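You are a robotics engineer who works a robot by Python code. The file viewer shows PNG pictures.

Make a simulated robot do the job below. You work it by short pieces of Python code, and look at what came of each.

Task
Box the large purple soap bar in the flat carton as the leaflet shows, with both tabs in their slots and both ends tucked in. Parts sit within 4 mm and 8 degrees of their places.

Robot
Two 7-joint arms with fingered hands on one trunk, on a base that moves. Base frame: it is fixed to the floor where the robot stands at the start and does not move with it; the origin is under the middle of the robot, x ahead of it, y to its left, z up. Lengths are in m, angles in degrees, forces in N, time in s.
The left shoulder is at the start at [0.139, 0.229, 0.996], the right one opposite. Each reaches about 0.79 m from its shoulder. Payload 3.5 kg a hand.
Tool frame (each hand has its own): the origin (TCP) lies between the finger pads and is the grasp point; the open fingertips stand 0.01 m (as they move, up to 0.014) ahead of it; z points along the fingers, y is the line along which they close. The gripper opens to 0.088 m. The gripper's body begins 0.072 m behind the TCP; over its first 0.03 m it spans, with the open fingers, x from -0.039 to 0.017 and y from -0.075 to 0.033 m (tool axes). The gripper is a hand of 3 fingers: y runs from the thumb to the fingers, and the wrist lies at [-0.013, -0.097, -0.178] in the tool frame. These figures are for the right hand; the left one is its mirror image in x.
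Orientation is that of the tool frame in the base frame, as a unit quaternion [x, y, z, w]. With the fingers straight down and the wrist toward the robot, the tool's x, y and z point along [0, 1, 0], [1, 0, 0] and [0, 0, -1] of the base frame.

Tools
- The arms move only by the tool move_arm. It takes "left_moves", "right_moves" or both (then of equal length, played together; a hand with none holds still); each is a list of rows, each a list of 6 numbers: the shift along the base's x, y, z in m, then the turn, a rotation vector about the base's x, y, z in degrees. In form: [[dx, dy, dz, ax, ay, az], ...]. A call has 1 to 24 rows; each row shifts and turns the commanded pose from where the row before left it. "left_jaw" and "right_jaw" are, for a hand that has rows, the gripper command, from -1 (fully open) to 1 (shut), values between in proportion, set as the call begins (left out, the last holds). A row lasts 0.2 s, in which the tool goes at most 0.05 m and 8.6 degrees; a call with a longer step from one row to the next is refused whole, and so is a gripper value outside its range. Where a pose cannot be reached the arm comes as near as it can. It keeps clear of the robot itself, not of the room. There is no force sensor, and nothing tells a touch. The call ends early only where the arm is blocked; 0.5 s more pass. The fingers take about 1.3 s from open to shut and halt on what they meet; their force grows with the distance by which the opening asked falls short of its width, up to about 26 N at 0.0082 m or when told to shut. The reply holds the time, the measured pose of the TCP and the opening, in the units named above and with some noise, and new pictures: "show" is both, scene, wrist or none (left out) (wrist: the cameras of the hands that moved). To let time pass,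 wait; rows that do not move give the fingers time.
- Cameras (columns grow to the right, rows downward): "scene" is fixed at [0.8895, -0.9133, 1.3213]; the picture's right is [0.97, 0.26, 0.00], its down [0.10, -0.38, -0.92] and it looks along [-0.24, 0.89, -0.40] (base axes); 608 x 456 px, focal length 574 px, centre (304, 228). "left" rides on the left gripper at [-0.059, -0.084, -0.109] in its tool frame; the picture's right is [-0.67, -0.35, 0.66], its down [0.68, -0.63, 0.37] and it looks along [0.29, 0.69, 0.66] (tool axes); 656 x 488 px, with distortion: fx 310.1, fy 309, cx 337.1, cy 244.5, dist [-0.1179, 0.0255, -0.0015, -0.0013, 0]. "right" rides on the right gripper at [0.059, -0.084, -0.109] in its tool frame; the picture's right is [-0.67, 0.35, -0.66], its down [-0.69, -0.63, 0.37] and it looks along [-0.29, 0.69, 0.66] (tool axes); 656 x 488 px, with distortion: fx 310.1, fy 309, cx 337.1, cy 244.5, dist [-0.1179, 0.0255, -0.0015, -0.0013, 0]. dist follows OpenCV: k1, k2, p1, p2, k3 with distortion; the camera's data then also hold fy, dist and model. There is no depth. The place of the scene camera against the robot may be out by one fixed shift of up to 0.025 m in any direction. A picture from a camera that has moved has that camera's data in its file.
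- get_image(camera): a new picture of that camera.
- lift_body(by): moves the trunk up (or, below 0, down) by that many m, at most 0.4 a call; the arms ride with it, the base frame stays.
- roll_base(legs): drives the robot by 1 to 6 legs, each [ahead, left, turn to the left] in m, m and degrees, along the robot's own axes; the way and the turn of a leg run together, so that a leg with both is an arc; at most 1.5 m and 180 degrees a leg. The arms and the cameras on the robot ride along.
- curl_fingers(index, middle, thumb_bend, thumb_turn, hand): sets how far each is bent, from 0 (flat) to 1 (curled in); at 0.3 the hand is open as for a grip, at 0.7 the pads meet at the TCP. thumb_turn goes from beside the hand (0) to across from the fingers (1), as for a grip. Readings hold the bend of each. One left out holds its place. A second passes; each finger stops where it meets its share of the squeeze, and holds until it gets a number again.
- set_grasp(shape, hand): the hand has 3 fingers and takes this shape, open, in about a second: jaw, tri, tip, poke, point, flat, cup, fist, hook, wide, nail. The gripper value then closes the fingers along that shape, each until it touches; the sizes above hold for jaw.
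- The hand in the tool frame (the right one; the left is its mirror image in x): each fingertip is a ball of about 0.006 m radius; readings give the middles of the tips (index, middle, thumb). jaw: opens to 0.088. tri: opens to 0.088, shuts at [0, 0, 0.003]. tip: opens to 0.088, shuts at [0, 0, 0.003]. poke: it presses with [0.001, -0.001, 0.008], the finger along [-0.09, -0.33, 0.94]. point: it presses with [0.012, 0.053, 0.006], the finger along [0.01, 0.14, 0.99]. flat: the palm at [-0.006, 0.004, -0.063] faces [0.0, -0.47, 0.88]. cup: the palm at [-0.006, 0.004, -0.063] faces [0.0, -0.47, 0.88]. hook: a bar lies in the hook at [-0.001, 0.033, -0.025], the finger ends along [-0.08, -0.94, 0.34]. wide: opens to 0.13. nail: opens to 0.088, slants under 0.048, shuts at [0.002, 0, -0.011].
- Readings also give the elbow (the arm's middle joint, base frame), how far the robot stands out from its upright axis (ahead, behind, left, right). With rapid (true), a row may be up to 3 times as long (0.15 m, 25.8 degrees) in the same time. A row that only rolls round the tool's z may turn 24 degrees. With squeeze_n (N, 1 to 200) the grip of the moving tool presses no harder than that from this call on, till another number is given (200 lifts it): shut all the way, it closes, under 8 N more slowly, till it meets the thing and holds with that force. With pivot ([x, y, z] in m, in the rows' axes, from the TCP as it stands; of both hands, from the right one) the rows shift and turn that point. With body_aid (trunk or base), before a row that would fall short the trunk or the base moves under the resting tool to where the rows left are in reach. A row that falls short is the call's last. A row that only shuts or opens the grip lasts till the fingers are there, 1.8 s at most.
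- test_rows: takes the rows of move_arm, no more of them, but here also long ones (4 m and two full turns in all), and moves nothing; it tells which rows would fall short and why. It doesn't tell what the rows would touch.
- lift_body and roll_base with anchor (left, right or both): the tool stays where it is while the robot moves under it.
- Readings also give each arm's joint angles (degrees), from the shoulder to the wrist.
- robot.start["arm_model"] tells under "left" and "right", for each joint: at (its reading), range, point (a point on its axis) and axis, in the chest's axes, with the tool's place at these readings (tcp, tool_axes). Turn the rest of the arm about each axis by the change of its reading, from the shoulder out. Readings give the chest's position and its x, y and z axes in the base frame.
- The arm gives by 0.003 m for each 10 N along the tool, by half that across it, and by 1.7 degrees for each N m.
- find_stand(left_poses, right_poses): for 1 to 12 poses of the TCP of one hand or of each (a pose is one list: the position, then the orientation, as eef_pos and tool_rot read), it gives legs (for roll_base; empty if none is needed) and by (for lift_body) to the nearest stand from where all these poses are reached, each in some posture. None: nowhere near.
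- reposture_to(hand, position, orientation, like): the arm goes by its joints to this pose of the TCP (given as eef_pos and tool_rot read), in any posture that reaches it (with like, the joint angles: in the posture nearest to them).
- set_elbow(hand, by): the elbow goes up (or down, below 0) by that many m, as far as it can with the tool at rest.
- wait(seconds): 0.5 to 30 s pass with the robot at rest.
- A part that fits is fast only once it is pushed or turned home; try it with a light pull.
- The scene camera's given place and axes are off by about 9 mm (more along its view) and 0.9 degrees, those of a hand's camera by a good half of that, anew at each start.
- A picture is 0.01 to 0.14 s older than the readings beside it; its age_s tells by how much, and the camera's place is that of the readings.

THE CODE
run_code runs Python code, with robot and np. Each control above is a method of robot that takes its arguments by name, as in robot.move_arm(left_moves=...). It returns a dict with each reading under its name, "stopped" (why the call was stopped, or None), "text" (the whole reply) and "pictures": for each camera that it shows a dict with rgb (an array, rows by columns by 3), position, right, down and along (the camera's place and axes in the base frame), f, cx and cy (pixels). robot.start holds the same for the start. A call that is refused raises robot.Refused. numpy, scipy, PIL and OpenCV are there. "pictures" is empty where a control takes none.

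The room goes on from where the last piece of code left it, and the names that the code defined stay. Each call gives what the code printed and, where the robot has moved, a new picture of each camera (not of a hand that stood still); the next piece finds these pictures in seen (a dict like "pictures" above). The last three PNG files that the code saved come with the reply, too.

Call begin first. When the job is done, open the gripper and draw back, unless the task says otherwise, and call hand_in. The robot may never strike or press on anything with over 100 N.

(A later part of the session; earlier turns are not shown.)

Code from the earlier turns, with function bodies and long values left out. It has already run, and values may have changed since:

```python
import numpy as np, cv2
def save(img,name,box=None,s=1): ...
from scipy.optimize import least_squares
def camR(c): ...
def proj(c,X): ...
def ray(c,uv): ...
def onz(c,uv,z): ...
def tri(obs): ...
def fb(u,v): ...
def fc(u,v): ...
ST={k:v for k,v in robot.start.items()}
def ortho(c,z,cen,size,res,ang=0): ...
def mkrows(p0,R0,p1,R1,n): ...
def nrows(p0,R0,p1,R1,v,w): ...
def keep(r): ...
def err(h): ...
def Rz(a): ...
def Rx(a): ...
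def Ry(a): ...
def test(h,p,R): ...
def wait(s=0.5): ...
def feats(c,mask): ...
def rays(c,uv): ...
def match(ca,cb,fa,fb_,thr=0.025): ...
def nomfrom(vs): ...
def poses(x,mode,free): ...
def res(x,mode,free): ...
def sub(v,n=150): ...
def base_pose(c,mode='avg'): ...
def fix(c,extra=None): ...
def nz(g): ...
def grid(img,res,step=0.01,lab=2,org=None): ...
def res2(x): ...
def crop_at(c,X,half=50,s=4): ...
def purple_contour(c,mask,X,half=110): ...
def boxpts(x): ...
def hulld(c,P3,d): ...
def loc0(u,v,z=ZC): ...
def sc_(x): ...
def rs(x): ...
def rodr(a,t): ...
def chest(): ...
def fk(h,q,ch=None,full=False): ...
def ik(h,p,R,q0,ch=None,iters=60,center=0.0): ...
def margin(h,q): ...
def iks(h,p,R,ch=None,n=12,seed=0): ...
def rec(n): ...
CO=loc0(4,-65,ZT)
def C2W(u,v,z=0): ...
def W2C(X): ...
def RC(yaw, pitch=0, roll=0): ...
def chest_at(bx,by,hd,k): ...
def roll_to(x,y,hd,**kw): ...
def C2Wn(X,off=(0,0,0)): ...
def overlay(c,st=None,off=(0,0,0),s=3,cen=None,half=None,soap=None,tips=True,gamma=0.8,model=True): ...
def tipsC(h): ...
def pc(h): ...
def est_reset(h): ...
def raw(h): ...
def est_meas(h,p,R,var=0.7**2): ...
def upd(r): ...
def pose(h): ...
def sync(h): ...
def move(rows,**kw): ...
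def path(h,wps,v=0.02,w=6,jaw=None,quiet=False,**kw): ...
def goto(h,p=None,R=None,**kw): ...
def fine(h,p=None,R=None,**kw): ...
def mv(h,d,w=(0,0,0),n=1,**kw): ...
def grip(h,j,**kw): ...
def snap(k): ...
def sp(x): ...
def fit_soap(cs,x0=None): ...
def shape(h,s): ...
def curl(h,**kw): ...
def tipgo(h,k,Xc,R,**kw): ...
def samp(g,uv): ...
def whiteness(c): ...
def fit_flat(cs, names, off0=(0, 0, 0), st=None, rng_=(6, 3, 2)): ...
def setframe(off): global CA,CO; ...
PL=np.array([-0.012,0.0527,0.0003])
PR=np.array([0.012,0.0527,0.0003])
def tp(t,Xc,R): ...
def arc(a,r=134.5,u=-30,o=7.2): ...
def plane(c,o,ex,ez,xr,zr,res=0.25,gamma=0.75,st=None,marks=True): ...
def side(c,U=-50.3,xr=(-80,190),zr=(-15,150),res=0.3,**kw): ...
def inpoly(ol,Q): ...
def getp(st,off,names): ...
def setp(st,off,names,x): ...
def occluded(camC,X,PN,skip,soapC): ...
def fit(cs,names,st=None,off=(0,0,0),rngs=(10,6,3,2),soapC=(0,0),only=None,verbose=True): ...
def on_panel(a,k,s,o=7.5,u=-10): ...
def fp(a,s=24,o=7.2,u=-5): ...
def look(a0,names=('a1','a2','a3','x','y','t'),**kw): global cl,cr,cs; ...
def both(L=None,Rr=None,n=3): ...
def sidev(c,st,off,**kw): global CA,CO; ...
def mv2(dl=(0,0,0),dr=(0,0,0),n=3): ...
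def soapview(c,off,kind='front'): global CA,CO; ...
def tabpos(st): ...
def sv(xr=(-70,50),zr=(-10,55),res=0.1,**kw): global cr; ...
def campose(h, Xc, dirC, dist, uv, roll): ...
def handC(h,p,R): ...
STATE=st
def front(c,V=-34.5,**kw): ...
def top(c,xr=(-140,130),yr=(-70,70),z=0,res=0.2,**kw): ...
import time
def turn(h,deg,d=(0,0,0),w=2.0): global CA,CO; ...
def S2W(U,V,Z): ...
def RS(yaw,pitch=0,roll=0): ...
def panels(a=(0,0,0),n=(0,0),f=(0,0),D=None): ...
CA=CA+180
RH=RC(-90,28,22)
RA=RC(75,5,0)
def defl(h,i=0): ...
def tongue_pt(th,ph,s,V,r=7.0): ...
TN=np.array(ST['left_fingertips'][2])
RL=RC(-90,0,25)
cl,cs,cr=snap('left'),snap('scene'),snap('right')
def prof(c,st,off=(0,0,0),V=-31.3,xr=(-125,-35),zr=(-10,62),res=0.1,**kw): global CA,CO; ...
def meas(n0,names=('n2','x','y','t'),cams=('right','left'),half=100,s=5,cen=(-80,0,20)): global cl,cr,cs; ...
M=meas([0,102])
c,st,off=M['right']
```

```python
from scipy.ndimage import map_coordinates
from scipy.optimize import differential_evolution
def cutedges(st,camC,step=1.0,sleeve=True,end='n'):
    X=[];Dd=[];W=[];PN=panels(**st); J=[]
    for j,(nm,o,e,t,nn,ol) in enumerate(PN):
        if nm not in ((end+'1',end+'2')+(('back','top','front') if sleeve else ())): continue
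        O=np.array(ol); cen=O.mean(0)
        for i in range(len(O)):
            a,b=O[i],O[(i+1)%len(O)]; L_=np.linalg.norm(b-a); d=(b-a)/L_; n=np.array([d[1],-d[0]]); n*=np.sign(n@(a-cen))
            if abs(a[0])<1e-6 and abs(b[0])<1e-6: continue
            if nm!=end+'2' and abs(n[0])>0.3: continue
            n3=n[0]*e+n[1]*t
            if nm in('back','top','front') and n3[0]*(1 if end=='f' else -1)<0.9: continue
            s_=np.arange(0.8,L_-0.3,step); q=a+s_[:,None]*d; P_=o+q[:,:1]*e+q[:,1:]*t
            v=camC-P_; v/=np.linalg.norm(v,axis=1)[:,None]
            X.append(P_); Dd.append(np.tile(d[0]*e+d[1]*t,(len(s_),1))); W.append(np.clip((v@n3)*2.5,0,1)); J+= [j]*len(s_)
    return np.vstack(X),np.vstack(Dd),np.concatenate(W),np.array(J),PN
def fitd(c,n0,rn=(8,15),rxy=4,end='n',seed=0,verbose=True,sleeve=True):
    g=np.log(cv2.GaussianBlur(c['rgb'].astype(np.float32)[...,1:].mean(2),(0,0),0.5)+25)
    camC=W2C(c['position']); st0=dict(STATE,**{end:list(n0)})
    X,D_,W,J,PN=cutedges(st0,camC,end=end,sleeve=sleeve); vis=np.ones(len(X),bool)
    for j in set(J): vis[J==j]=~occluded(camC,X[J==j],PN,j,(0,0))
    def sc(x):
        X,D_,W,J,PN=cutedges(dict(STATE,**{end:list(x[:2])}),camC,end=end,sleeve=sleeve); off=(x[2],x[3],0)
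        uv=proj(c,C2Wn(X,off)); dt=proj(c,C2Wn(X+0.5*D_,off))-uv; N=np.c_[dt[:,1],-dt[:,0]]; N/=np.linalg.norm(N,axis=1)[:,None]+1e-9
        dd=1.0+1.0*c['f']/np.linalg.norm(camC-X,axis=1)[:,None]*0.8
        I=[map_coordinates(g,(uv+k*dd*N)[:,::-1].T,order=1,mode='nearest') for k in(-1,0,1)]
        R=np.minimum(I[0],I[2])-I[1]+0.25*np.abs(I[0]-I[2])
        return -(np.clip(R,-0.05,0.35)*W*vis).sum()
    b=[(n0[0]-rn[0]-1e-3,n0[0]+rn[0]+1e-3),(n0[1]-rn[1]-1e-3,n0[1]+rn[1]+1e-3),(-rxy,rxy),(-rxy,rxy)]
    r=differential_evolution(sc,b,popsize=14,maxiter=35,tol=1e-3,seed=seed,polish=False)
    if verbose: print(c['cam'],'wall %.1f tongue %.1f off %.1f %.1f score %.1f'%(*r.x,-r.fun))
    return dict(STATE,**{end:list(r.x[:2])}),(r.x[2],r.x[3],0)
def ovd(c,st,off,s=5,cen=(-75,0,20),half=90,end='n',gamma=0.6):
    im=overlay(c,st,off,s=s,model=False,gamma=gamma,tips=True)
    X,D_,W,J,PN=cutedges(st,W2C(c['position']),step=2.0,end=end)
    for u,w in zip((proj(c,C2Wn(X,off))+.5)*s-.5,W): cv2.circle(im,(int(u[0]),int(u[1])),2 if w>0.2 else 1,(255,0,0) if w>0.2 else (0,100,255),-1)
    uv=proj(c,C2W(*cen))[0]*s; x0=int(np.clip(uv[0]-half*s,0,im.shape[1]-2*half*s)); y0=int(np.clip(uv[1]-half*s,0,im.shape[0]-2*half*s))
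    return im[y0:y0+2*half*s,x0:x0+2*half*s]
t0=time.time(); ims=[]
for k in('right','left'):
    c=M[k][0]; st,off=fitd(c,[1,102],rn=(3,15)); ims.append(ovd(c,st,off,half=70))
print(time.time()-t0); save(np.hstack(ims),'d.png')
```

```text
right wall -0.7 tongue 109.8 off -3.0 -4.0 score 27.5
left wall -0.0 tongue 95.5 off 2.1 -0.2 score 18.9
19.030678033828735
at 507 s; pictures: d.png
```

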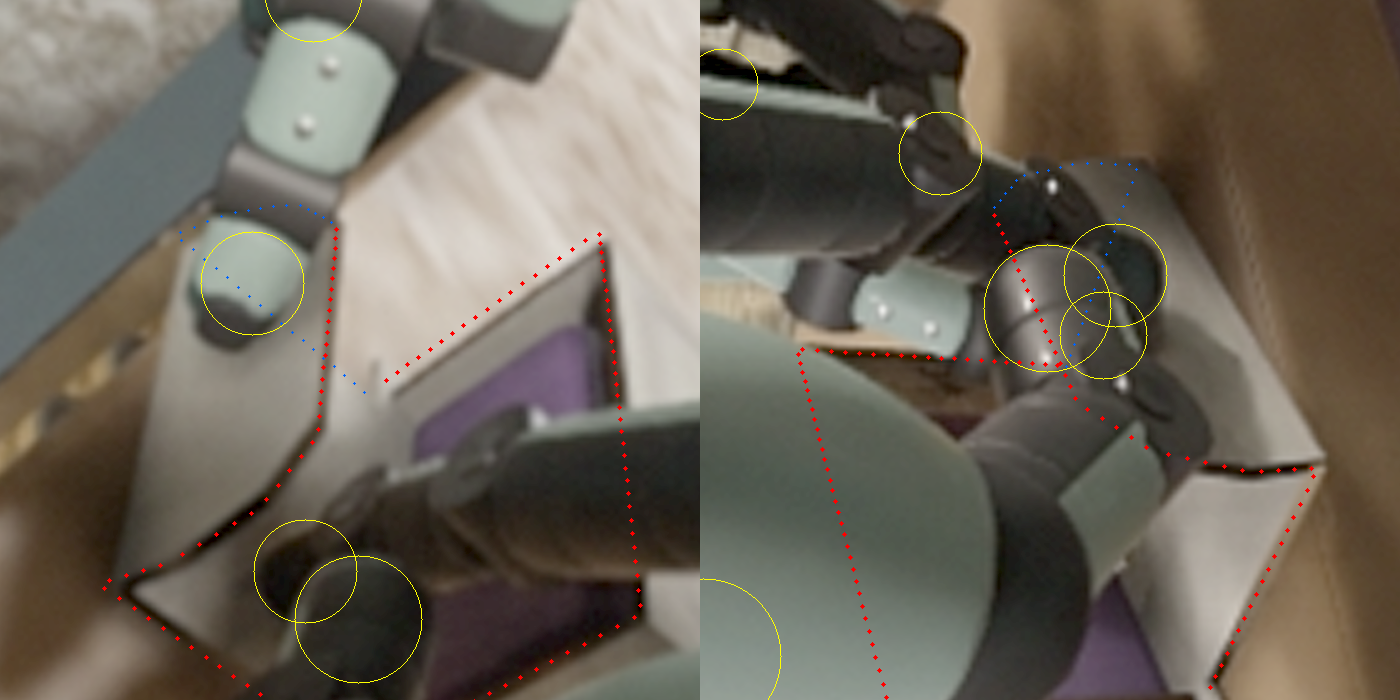

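```python
def crop0(c,cen=(-75,0,20),half=70,s=5):
    uv=proj(c,C2W(*cen))[0]*s; return np.array([int(np.clip(uv[0]-half*s,0,c['rgb'].shape[1]*s-2*half*s)),int(np.clip(uv[1]-half*s,0,c['rgb'].shape[0]*s-2*half*s))])
c=M['right'][0]; o=crop0(c)
pk=(np.array([[126,592],[322,425],[604,243],[643,617],[388,403]])+o+.5)/5-.5
def model(x):
    ph=np.radians(x[0]); H=np.array([-50.6-x[4],-31.3,1])
    return np.array([H,H+[-23.6*np.cos(ph),12.3,23.6*np.sin(ph)],[-50.3,33.5,40],[-50.3,-33.5,40],[-50.3,33.5,2]])+x[1:4]
s=least_squares(lambda x:np.r_[(proj(c,C2Wn(model(x)))-pk).ravel(),x[1:4]*0.1,(x[4]-36)*0.3],[100,0,0,0,36]); print(s.x.round(1),s.fun.round(1))
mv('left',(2.2,0,0.2),n=2); print(tipsC('left')[0].round(1),defl('left'),defl('right'))
cl,cr=snap('left'),snap('right'); st,off=fitd(cl,[0,104],rn=(0,12))
save(np.hstack([ovd(cr,st,(0,-1,0),half=70),ovd(cl,st,off,half=70)]),'d.png')
```

```text
[100.5   2.1   0.3  -2.5  36.1] [ 0.3 -0.4 -0.1  0.1 -0.3  0.5  0.2  1.  -0.1 -1.6  0.2  0.  -0.3  0. ]
[-86.2   2.4  17.1] [-0.2  0.6  0.1] [0.  0.1 0.4]
left wall -0.0 tongue 109.1 off 2.3 -0.5 score 18.6
at 508 s; pictures: scene, d.png
```

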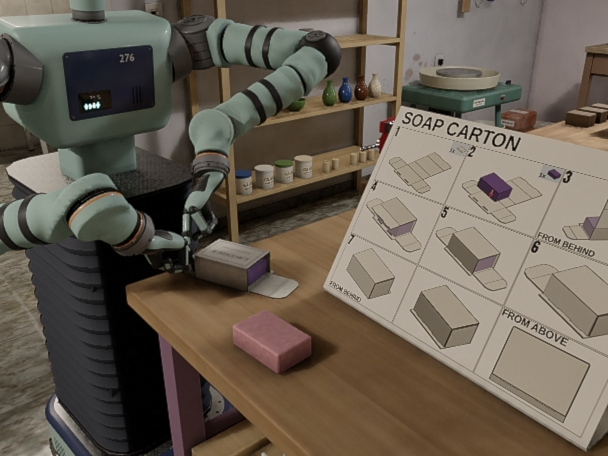

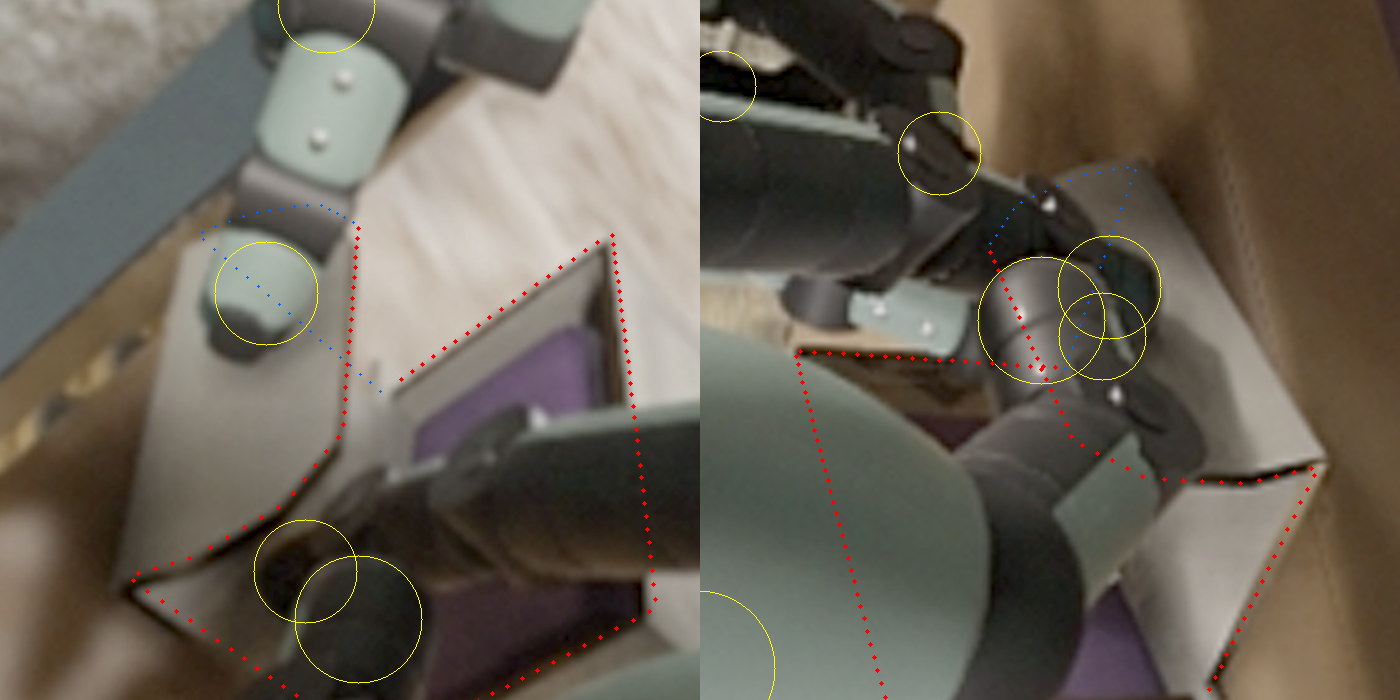

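```python
mv('left',(-18,0,-2),n=6)
mv('right',(0,0,8),n=3)
path('right',[tp(PR,(-66,-22,30),RA),tp(PR,(-62,-28,70),RA)],v=0.008)
RHo=RC(90,0,0)
fine('right',*tp(PR,(0,-8,56),RHo),v=0.012,w=3)
cl,cs,cr=snap('left'),snap('scene'),snap('right')
st,off=fit([cr],['n2','x','y','t'],dict(STATE,n=[0,78])); st2,off2=fit([cl],['x','y','t'],dict(STATE,n=[0,78]))
st,off=fitd(cr,[0,78],rn=(2,12))
save(overlay(cr,st,off,s=4,cen=C2W(-60,0,20),half=120,gamma=0.65),'r.png'); save(prof(cr,st,off,gamma=0.6),'p.png')
```

```text
right C [-63.8 -82.   65. ] raw [-63.5 -82.4  63.8] err [ 0.2 -0.2 -0.7] [-0.1  0.1  0. ] w 0.0805
right C [ 12.1 -60.9  56. ] raw [ 12.2 -61.2  55.4] err [ 0.  -0.2 -0.3] [-0.1  0.   0.1] w 0.0805
{'n2': (69.6, 0.6), 'x': (0.1, 0.1), 'y': (-2.5, 0.1), 't': (-0.3, 0.1)} n 158 res 0.23
{'x': (0.1, 0.5), 'y': (-1.3, 0.2), 't': (-0.1, 0.2)} n 179 res 0.28
right wall 1.8 tongue 67.8 off 0.9 -2.8 score 24.0
at 516 s; pictures: scene, right, left, r.png, p.png
```

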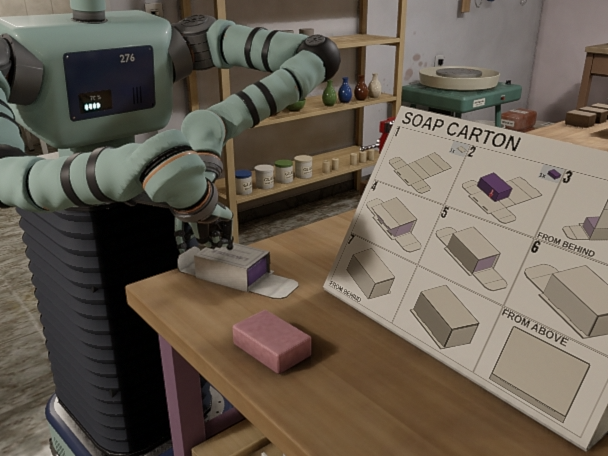

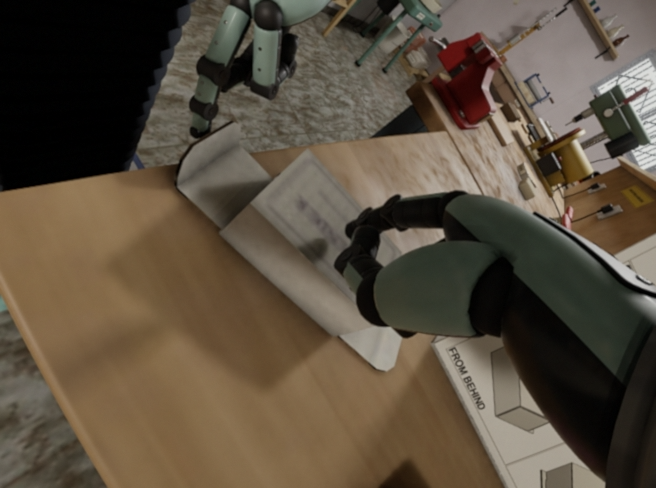

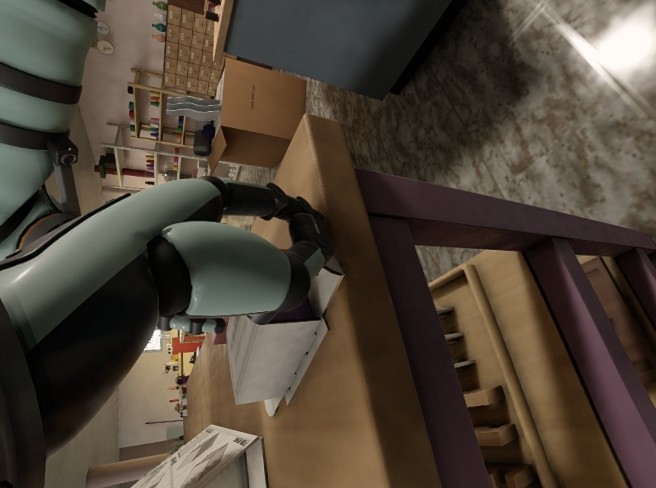

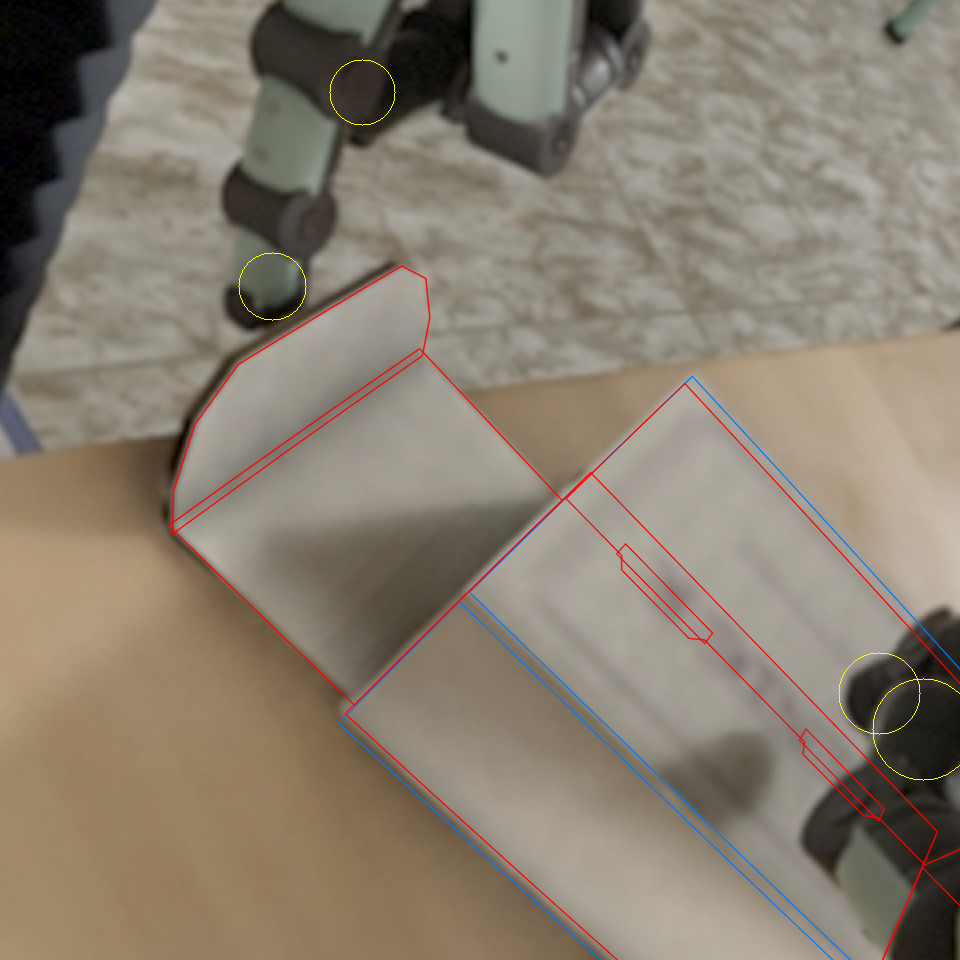

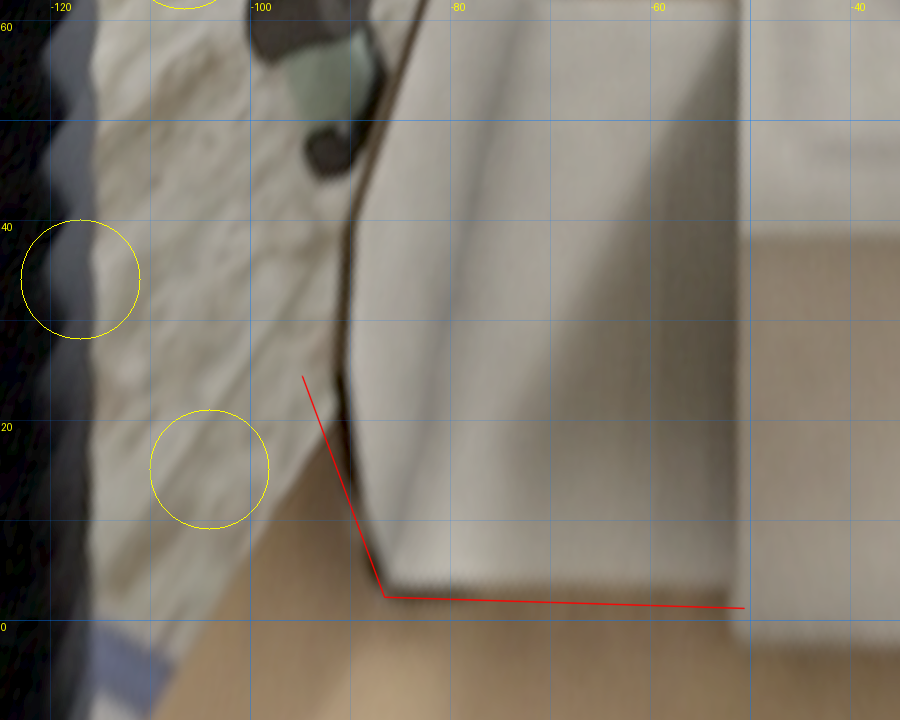

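```python
setframe((0.3,-1.8,-0.2)); STATE['n']=[0,70]
PL=np.array(ST['left_fingertips'][0]); print(PL)
goto('right',*tp(PR,(0,-6,49),RHo),v=0.004)
mv('right',(0,0,-5),n=3); print(defl('right'),W2C(raw('right')[0]).round(1),pc('right'))
def along(seq,V=0,R=None,v=0.003,dx=(0,0,0)):
    return path('left',[tp(PL,tongue_pt(th,ph,s,V)+np.array(dx),R or RL) for th,ph,s in seq],v=v)
goto('left',*tp(PL,tongue_pt(0,70,18,0,r=10),RL),v=0.004)
along([(0,72,18),(8,76,17.3),(16,80,16.2),(25,87,14.8)])
def sidem(n0,rn=(8,12),name='p.png'):
    global cr
    cr=snap('right'); st,off=fitd(cr,n0,rn=rn)
    a=prof(cr,st,off,gamma=0.6,xr=(-110,-35),zr=(-5,65),marks=False); b=ovd(cr,st,off,half=70)
    save(np.hstack([a,b]),name)
    th,ph=np.radians(st['n']); print('tip x %.1f Z %.1f'%(36*np.cos(th)+23.6*np.cos(th+ph),1+36*np.sin(th)+23.6*np.sin(th+ph)),'finger',tipsC('left')[0].round(1),defl('left'))
    return st,off
st,off=sidem([22,85])
```

```text
[-0.0113  0.0516  0.0002]
right C [ 12.1 -58.5  49.2] raw [ 11.9 -58.2  48.7] err [-0.   0.1 -0.1] [-0.1  0.   0.1] w 0.0805
[1.1 0.3 0.5] [ 11.  -57.2  44.4] [ 11.9 -58.2  44.2]
left C [-92.2  51.8  19.6] raw [-92.5  52.5  20.3] err [-0.   0.1  0.1] [ 0. -0. -0.] w 0.0804
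left C [-73.9  51.8  37.9] raw [-72.7  52.6  39.2] err [0.4 0.1 0.4] [ 0. -0. -0.] w 0.0
right wall 16.4 tongue 91.5 off 1.7 -3.1 score 22.0
tip x 27.3 Z 33.6 finger [-84.9  -1.8  32.8] [-1.1 -2.  -0.1]
at 521 s; pictures: scene, right, left, p.png
```

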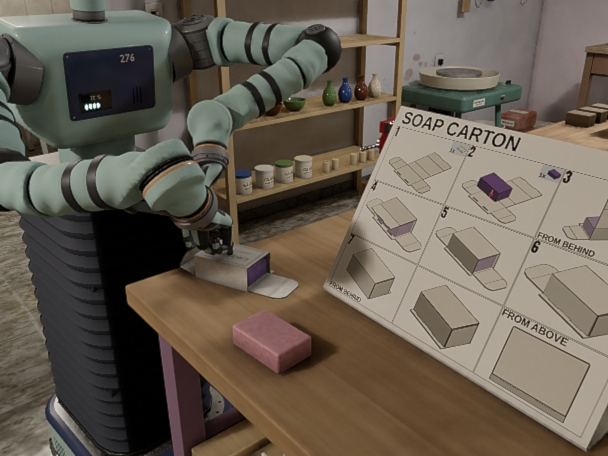

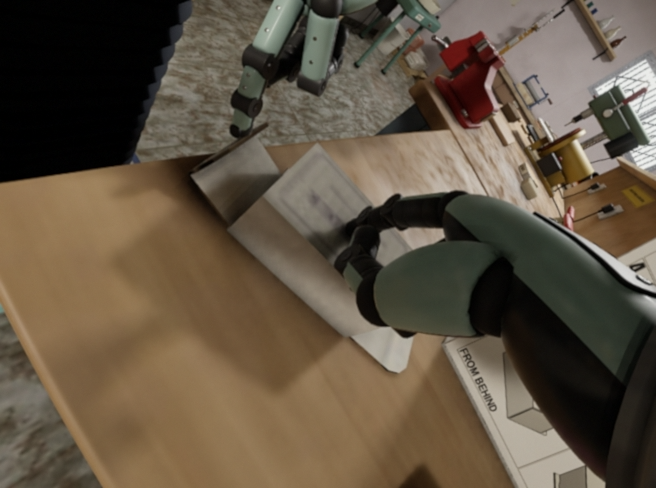

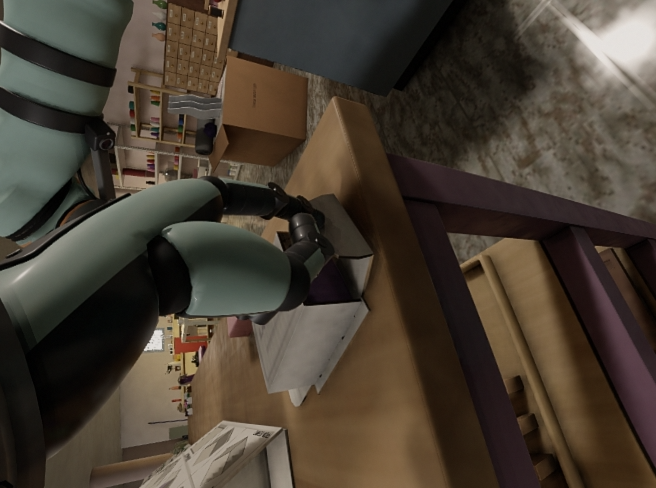

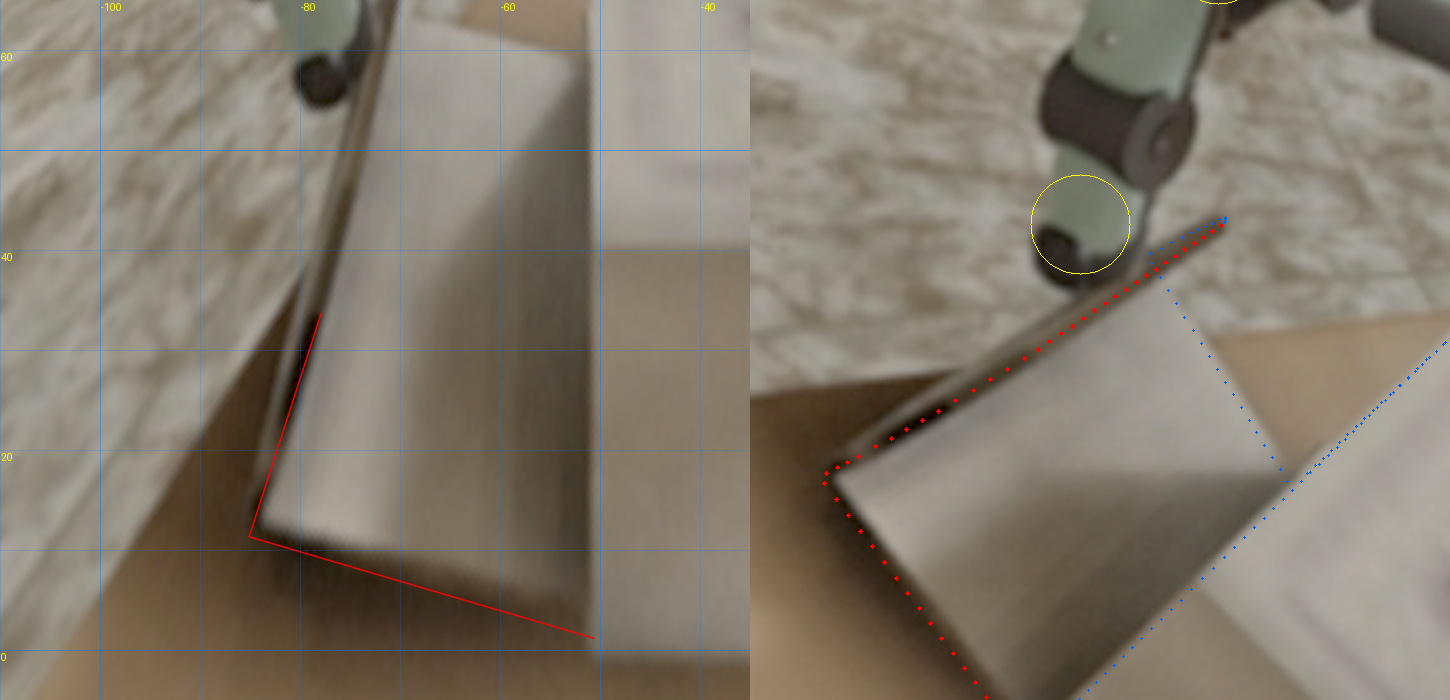

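```python
cl=snap('left'); st,off=fitd(cl,[15,92],rn=(8,10)); a=ovd(cl,st,off,half=70)
goto('left',*tp(PL,(-104,0,22),RL),v=0.003); wait(0.5)
st,off=sidem([3,72],rn=(5,12))
cl=snap('left'); st,off=fitd(cl,[3,72],rn=(5,12)); save(np.hstack([a,ovd(cl,st,off,half=70)]),'l.png')
```

```text
left wall 15.2 tongue 94.6 off -3.1 3.3 score 31.5
left C [-94.1  51.4  26.6] raw [-94.6  50.7  25.5] err [-0.2 -0.2 -0.3] [ 0.  -0.1 -0. ] w 0.0807
right wall 3.1 tongue 68.6 off 2.4 -2.5 score 27.6
tip x 43.3 Z 25.4 finger [-103.5   -1.7   21.2] [ 0.6 -1.5 -0.4]
left wall 2.2 tongue 73.0 off -2.0 3.0 score 21.7
at 524 s; pictures: scene, right, left, p.png, l.png
```

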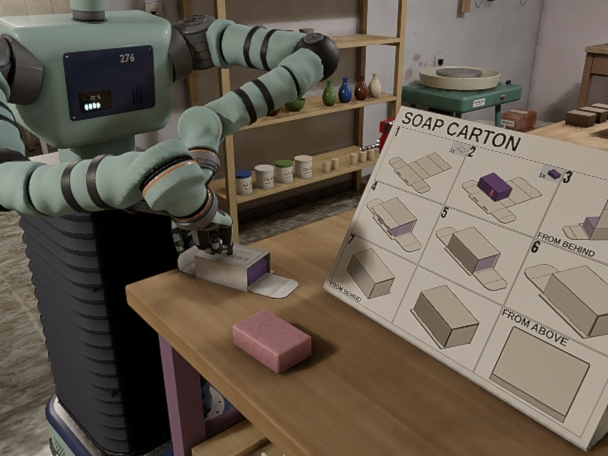

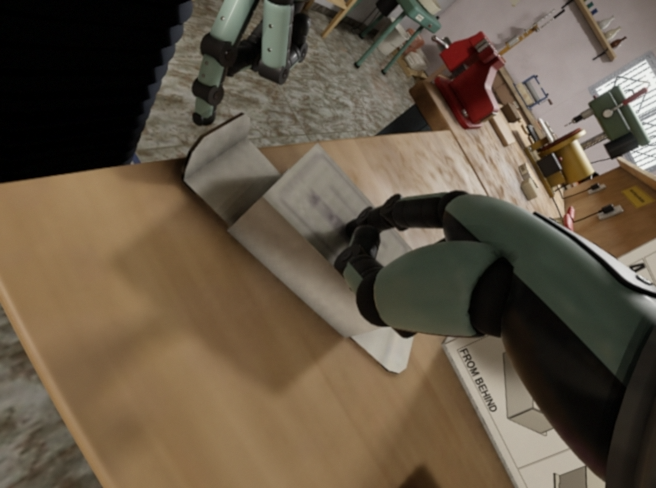

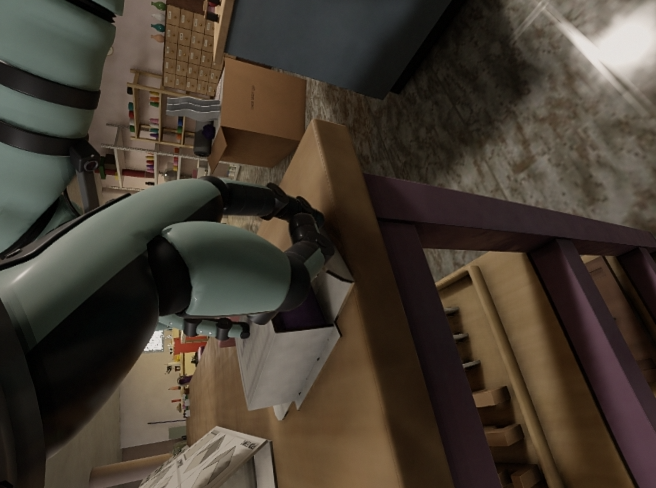

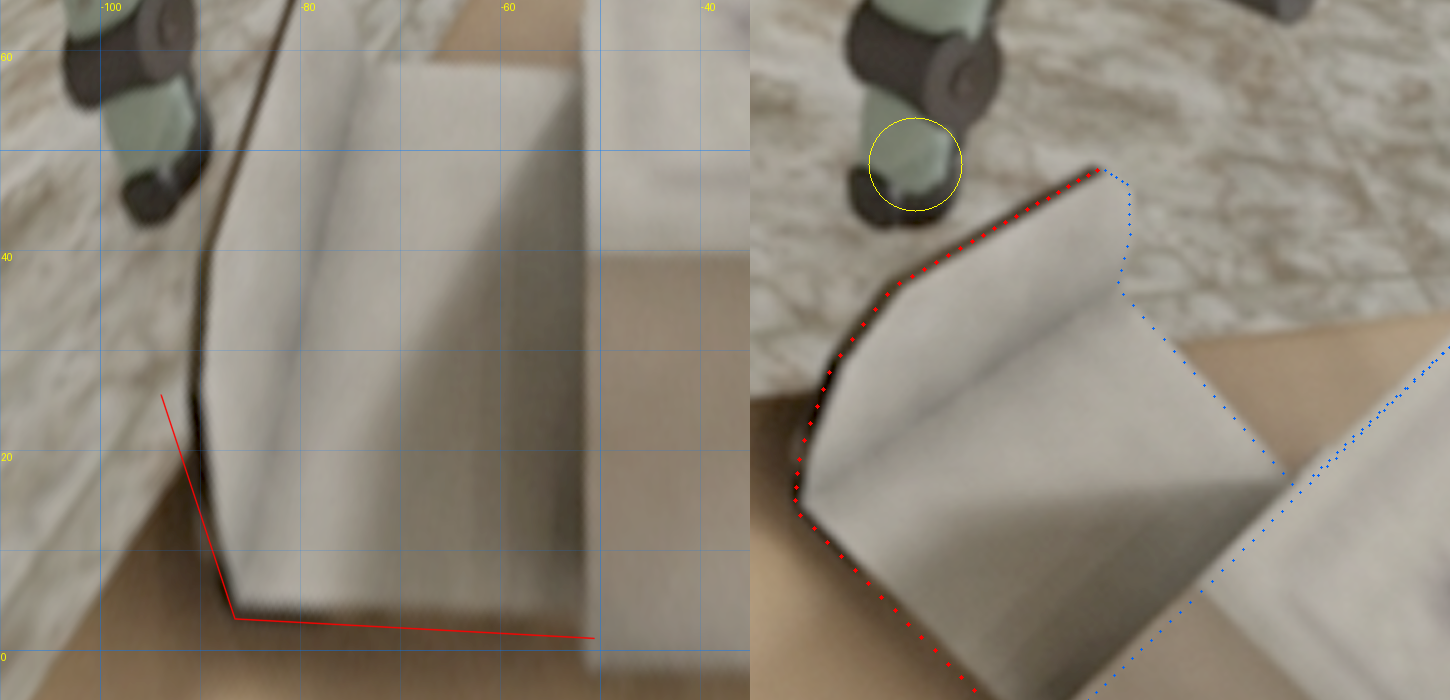

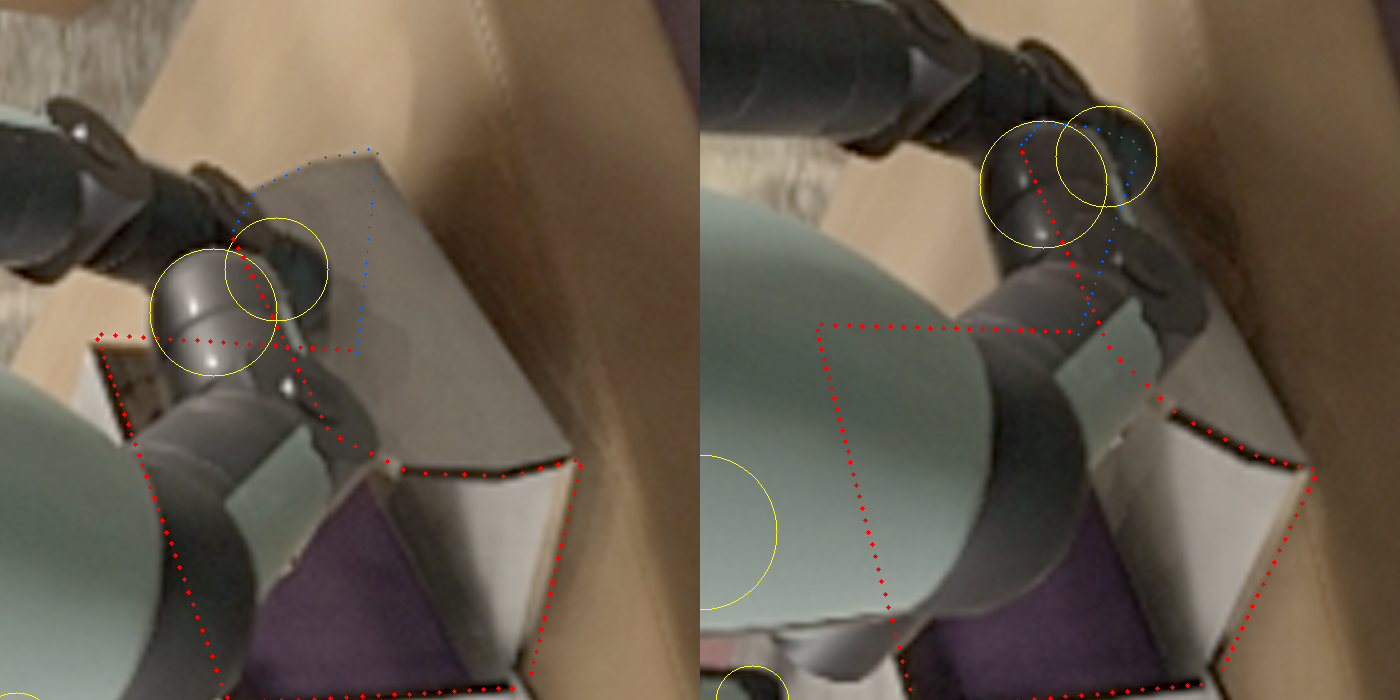

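```python
e0,e1=W2C(np.array([0.4135,-0.228,.86])),W2C(np.array([0.766,0.270,.86]))
edgeU=lambda V:e0[0]+(e1[0]-e0[0])*(V-e0[1])/(e1[1]-e0[1]); print([round(edgeU(v),1) for v in(0,15,24,31)])
mv('right',(0,0,-2),n=2); print(defl('right'),W2C(raw('right')[0]).round(1),pc('right'))
RW=RC(-90,0,38)
def corner(th,V,el=35,r=6.0,dn=1.5):
    a=np.radians(th); e=np.radians(el)
    return np.array([-50.6-36*np.cos(a)-r*np.cos(e)+dn*np.sin(e),V,1+36*np.sin(a)-r*np.sin(e)-dn*np.cos(e)])
print(corner(0,22),corner(20,20),corner(50,5))
goto('left',*tp(PL,(-112,22,15),RW),v=0.006,w=3)
fine('left',*tp(PL,(-99,22,-3.5),RW),v=0.005); print(np.round(ST['left_joint angles']))
goto('left',*tp(PL,corner(0,22),RW),v=0.002); print(defl('left'))
path('left',[tp(PL,corner(t,v),RW) for t,v in[(8,22),(16,22),(25,21)]],v=0.002)
st,off=sidem([22,74],rn=(10,10))
```

```text
[np.float64(-88.9), np.float64(-82.9), np.float64(-79.3), np.float64(-76.5)]
[-0.1  0.9  0.5] [ 10.9 -57.   43.9] [ 11.6 -58.   42.7]
[-90.6545  22.      -3.6702] [-88.4835  20.       8.6425] [-77.7949   5.      23.9074]
left C [-103.6   73.5   22.4] raw [-104.4   73.3   22.9] err [-0.4  0.   0.3] [-0.1 -0.  -0. ] w 0.0807
left C [-90.2  73.6   3.6] raw [-89.2  74.4   3.7] err [0. 0. 0.] [0. 0. 0.] w 0.0807
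[ 85.  38. -99. 124.  34. -78.  67.]
left C [-82.2  73.4   3.3] raw [-83.2  72.7   2.8] err [-0.4 -0.1 -0.2] [-0. -0. -0.] w 0.0
[-0.9 -0.5 -0. ]
left C [-78.3  72.3  18.4] raw [-77.6  71.3  17.8] err [ 0.1 -0.4 -0.2] [-0.  -0.1 -0. ] w 0.0807
right wall 24.0 tongue 68.6 off 1.6 -4.0 score 22.1
tip x 31.8 Z 39.2 finger [-87.7  19.2  11.3] [-0.6 -1.5  0. ]
at 532 s; pictures: scene, left, p.png
```

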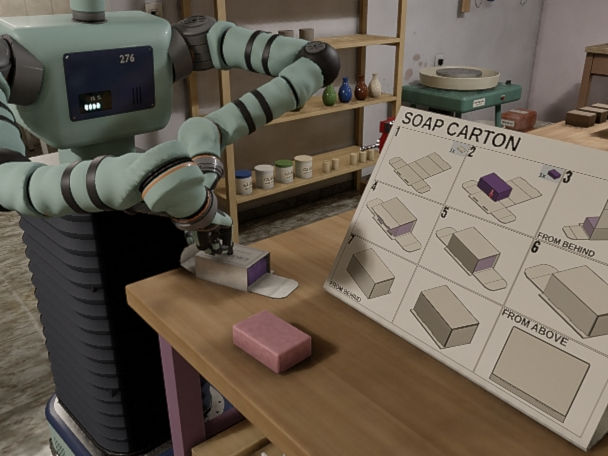

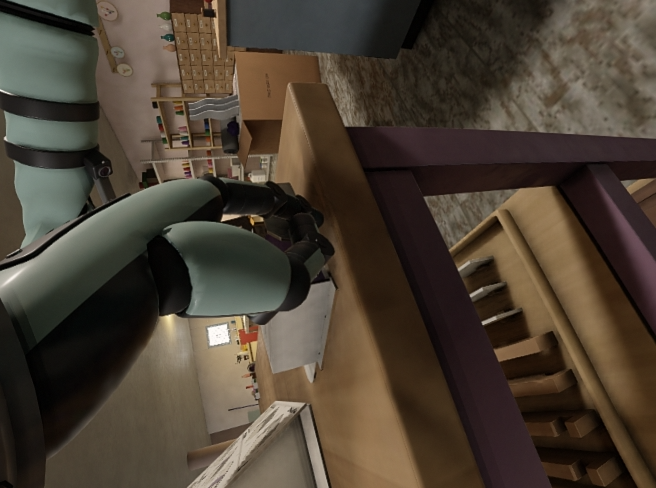

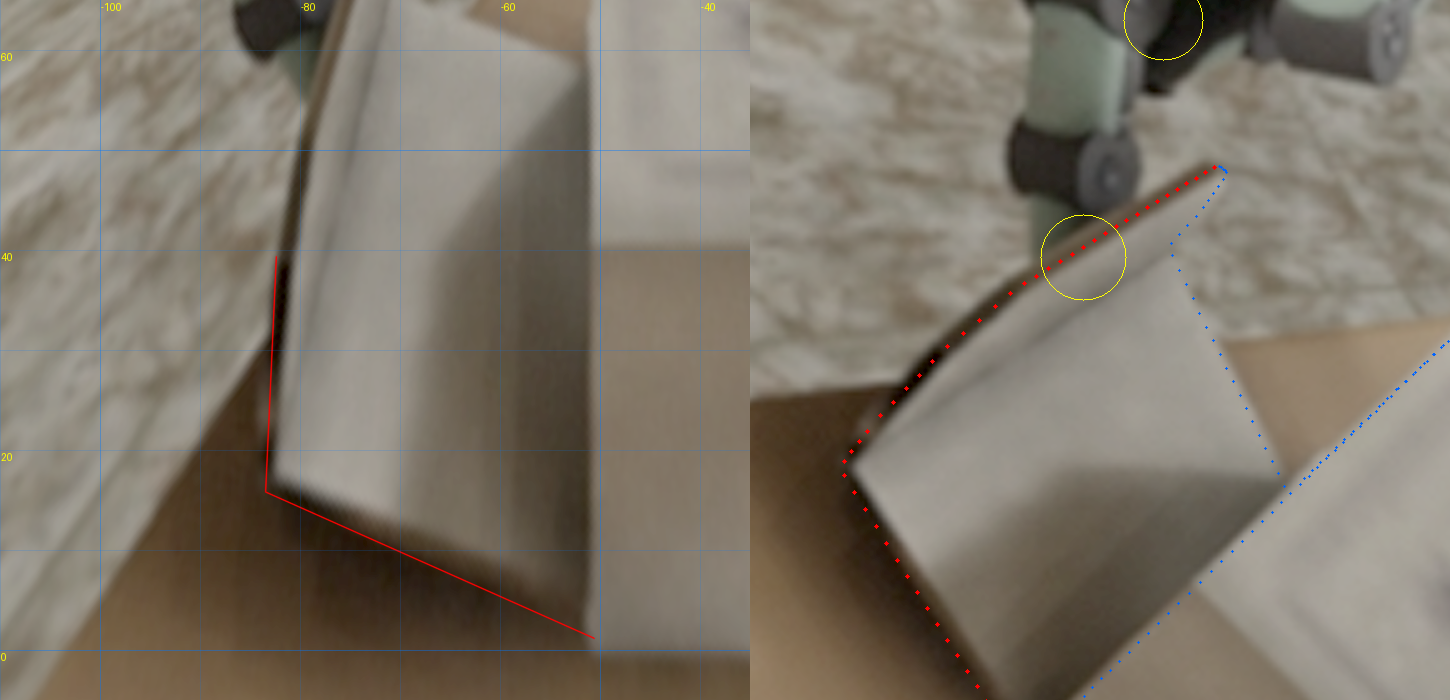

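```python
def wall_pt(th,r,V,d=7.0):
    a=np.radians(th); return np.array([-50.6-r*np.cos(a)-d*np.sin(a),V,1+r*np.sin(a)-d*np.cos(a)])
path('left',[tp(PL,x,RW) for x in[corner(35,19,dn=2),corner(45,16,dn=3),wall_pt(55,31,13),wall_pt(64,30,11),wall_pt(72,30,10)]],v=0.003)
st,off=sidem([68,72],rn=(10,10))
```

```text
left C [-58.1  61.7  34.7] raw [-58.9  61.9  35.1] err [-0.3  0.2  0.2] [-0.   0.   0.1] w 0.0
right wall 62.9 tongue 74.7 off 4.0 -1.3 score 22.6
tip x -1.0 Z 49.0 finger [-67.    8.7  27.2] [-0.3 -1.4 -0.3]
at 535 s; pictures: scene, right, left, p.png
```

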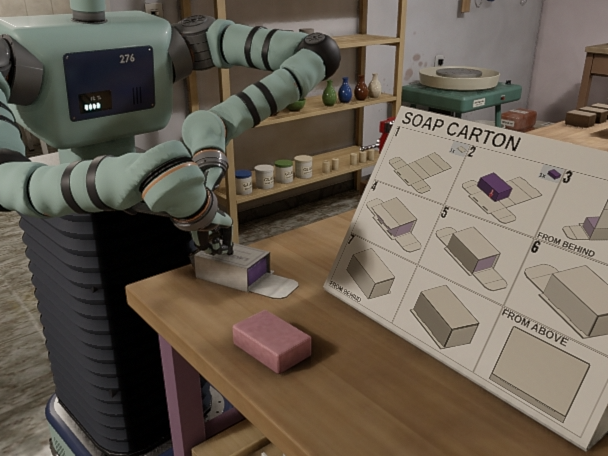

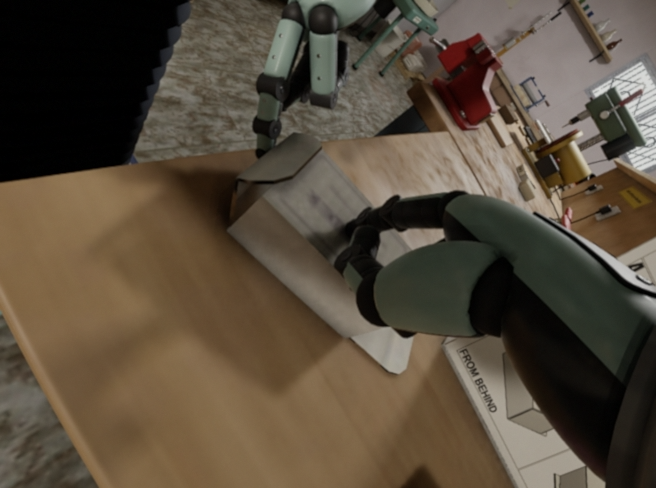

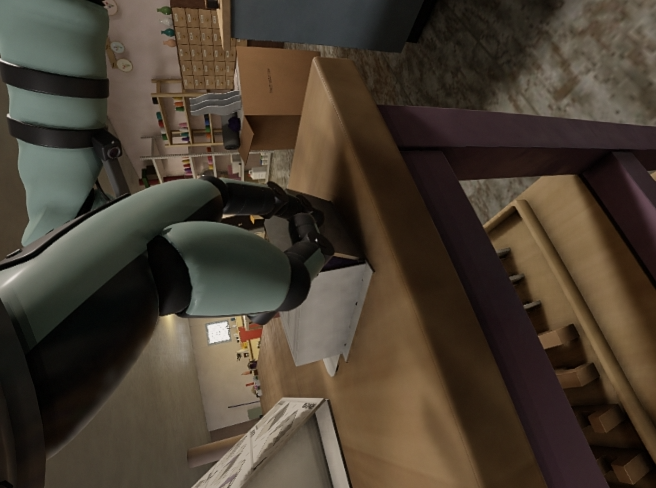

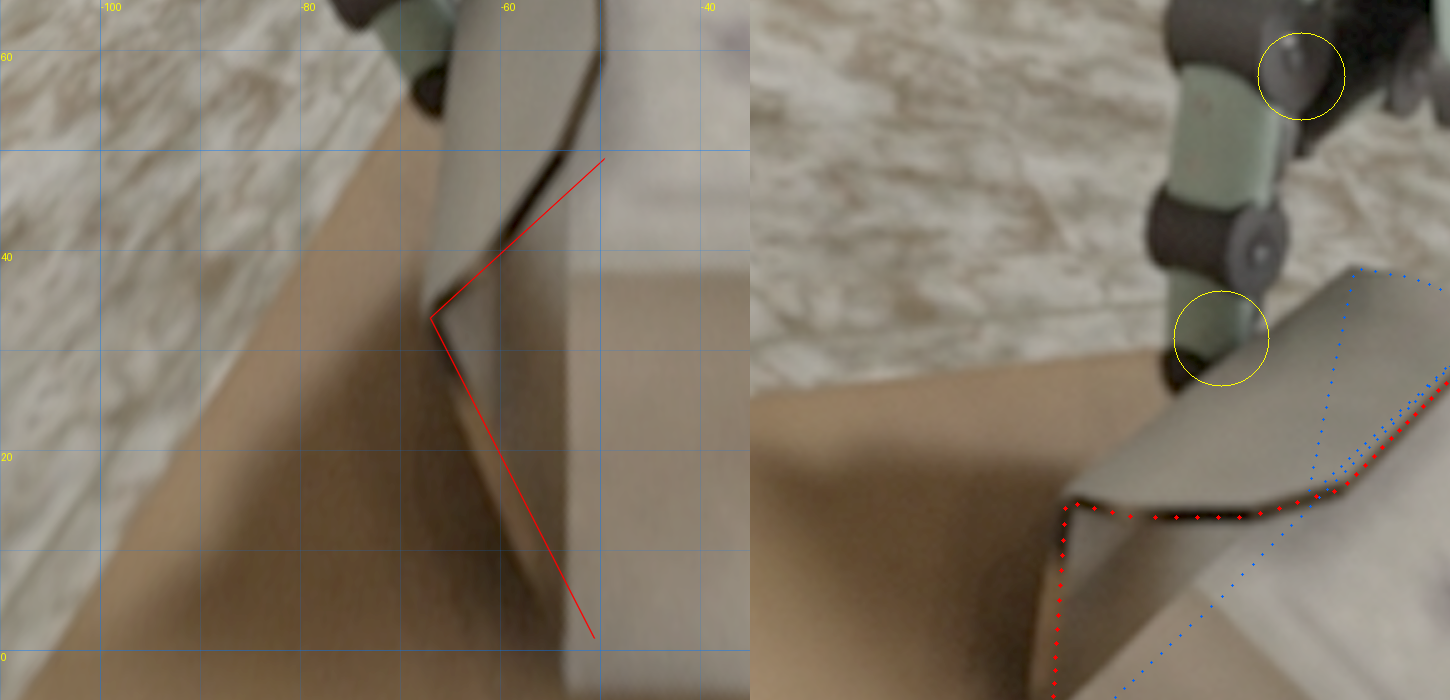

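```python
cR0=dict(cr); d0=Rz(CA).apply([0.001,-0.0013,0]); cR0['position']=cr['position']-d0
def sidem(n0,rn=(8,12),name='p.png',rxy=0.8,xr=(-100,-35)):
    global cr
    cr=snap('right'); cr=dict(cR0,rgb=cr['rgb']); st,off=fitd(cr,n0,rn=rn,rxy=rxy)
    a=prof(cr,st,(0,0,0),gamma=0.6,xr=xr,zr=(-5,65),marks=False); b=ovd(cr,st,off,half=70,cen=(-62,0,25))
    save(np.hstack([a,b]),name)
    th,ph=np.radians(st['n']); print('tip x %.1f Z %.1f'%(36*np.cos(th)+23.6*np.cos(th+ph),1+36*np.sin(th)+23.6*np.sin(th+ph)),'finger',tipsC('left')[0].round(1),defl('left'))
    return st,off
mv('left',(3.7,0,1.0),n=3)
st,off=sidem([74,70],name='p0.png')
path('left',[tp(PL,wall_pt(t,30,10,d=8),RW) for t in(62,50,40)]+[tp(PL,(-95,8,25),RW)],v=0.004); wait(0.5)
st,off=sidem([44,70],rn=(10,10))
```

```text
right wall 77.3 tongue 62.0 off 0.8 -0.8 score 20.0
tip x -10.0 Z 51.5 finger [-63.    9.1  29.6] [-0.1 -0.7  1.4]
left C [-86.   59.8  32. ] raw [-85.5  60.1  31.8] err [ 0.3  0.1 -0.1] [-0.  -0.   0.1] w 0.0805
right wall 44.2 tongue 66.7 off 0.8 -0.8 score 19.1
tip x 17.4 Z 48.1 finger [-94.9   7.7  25. ] [-0.2 -0.4  0.1]
at 539 s; pictures: scene, left, p0.png, p.png
```

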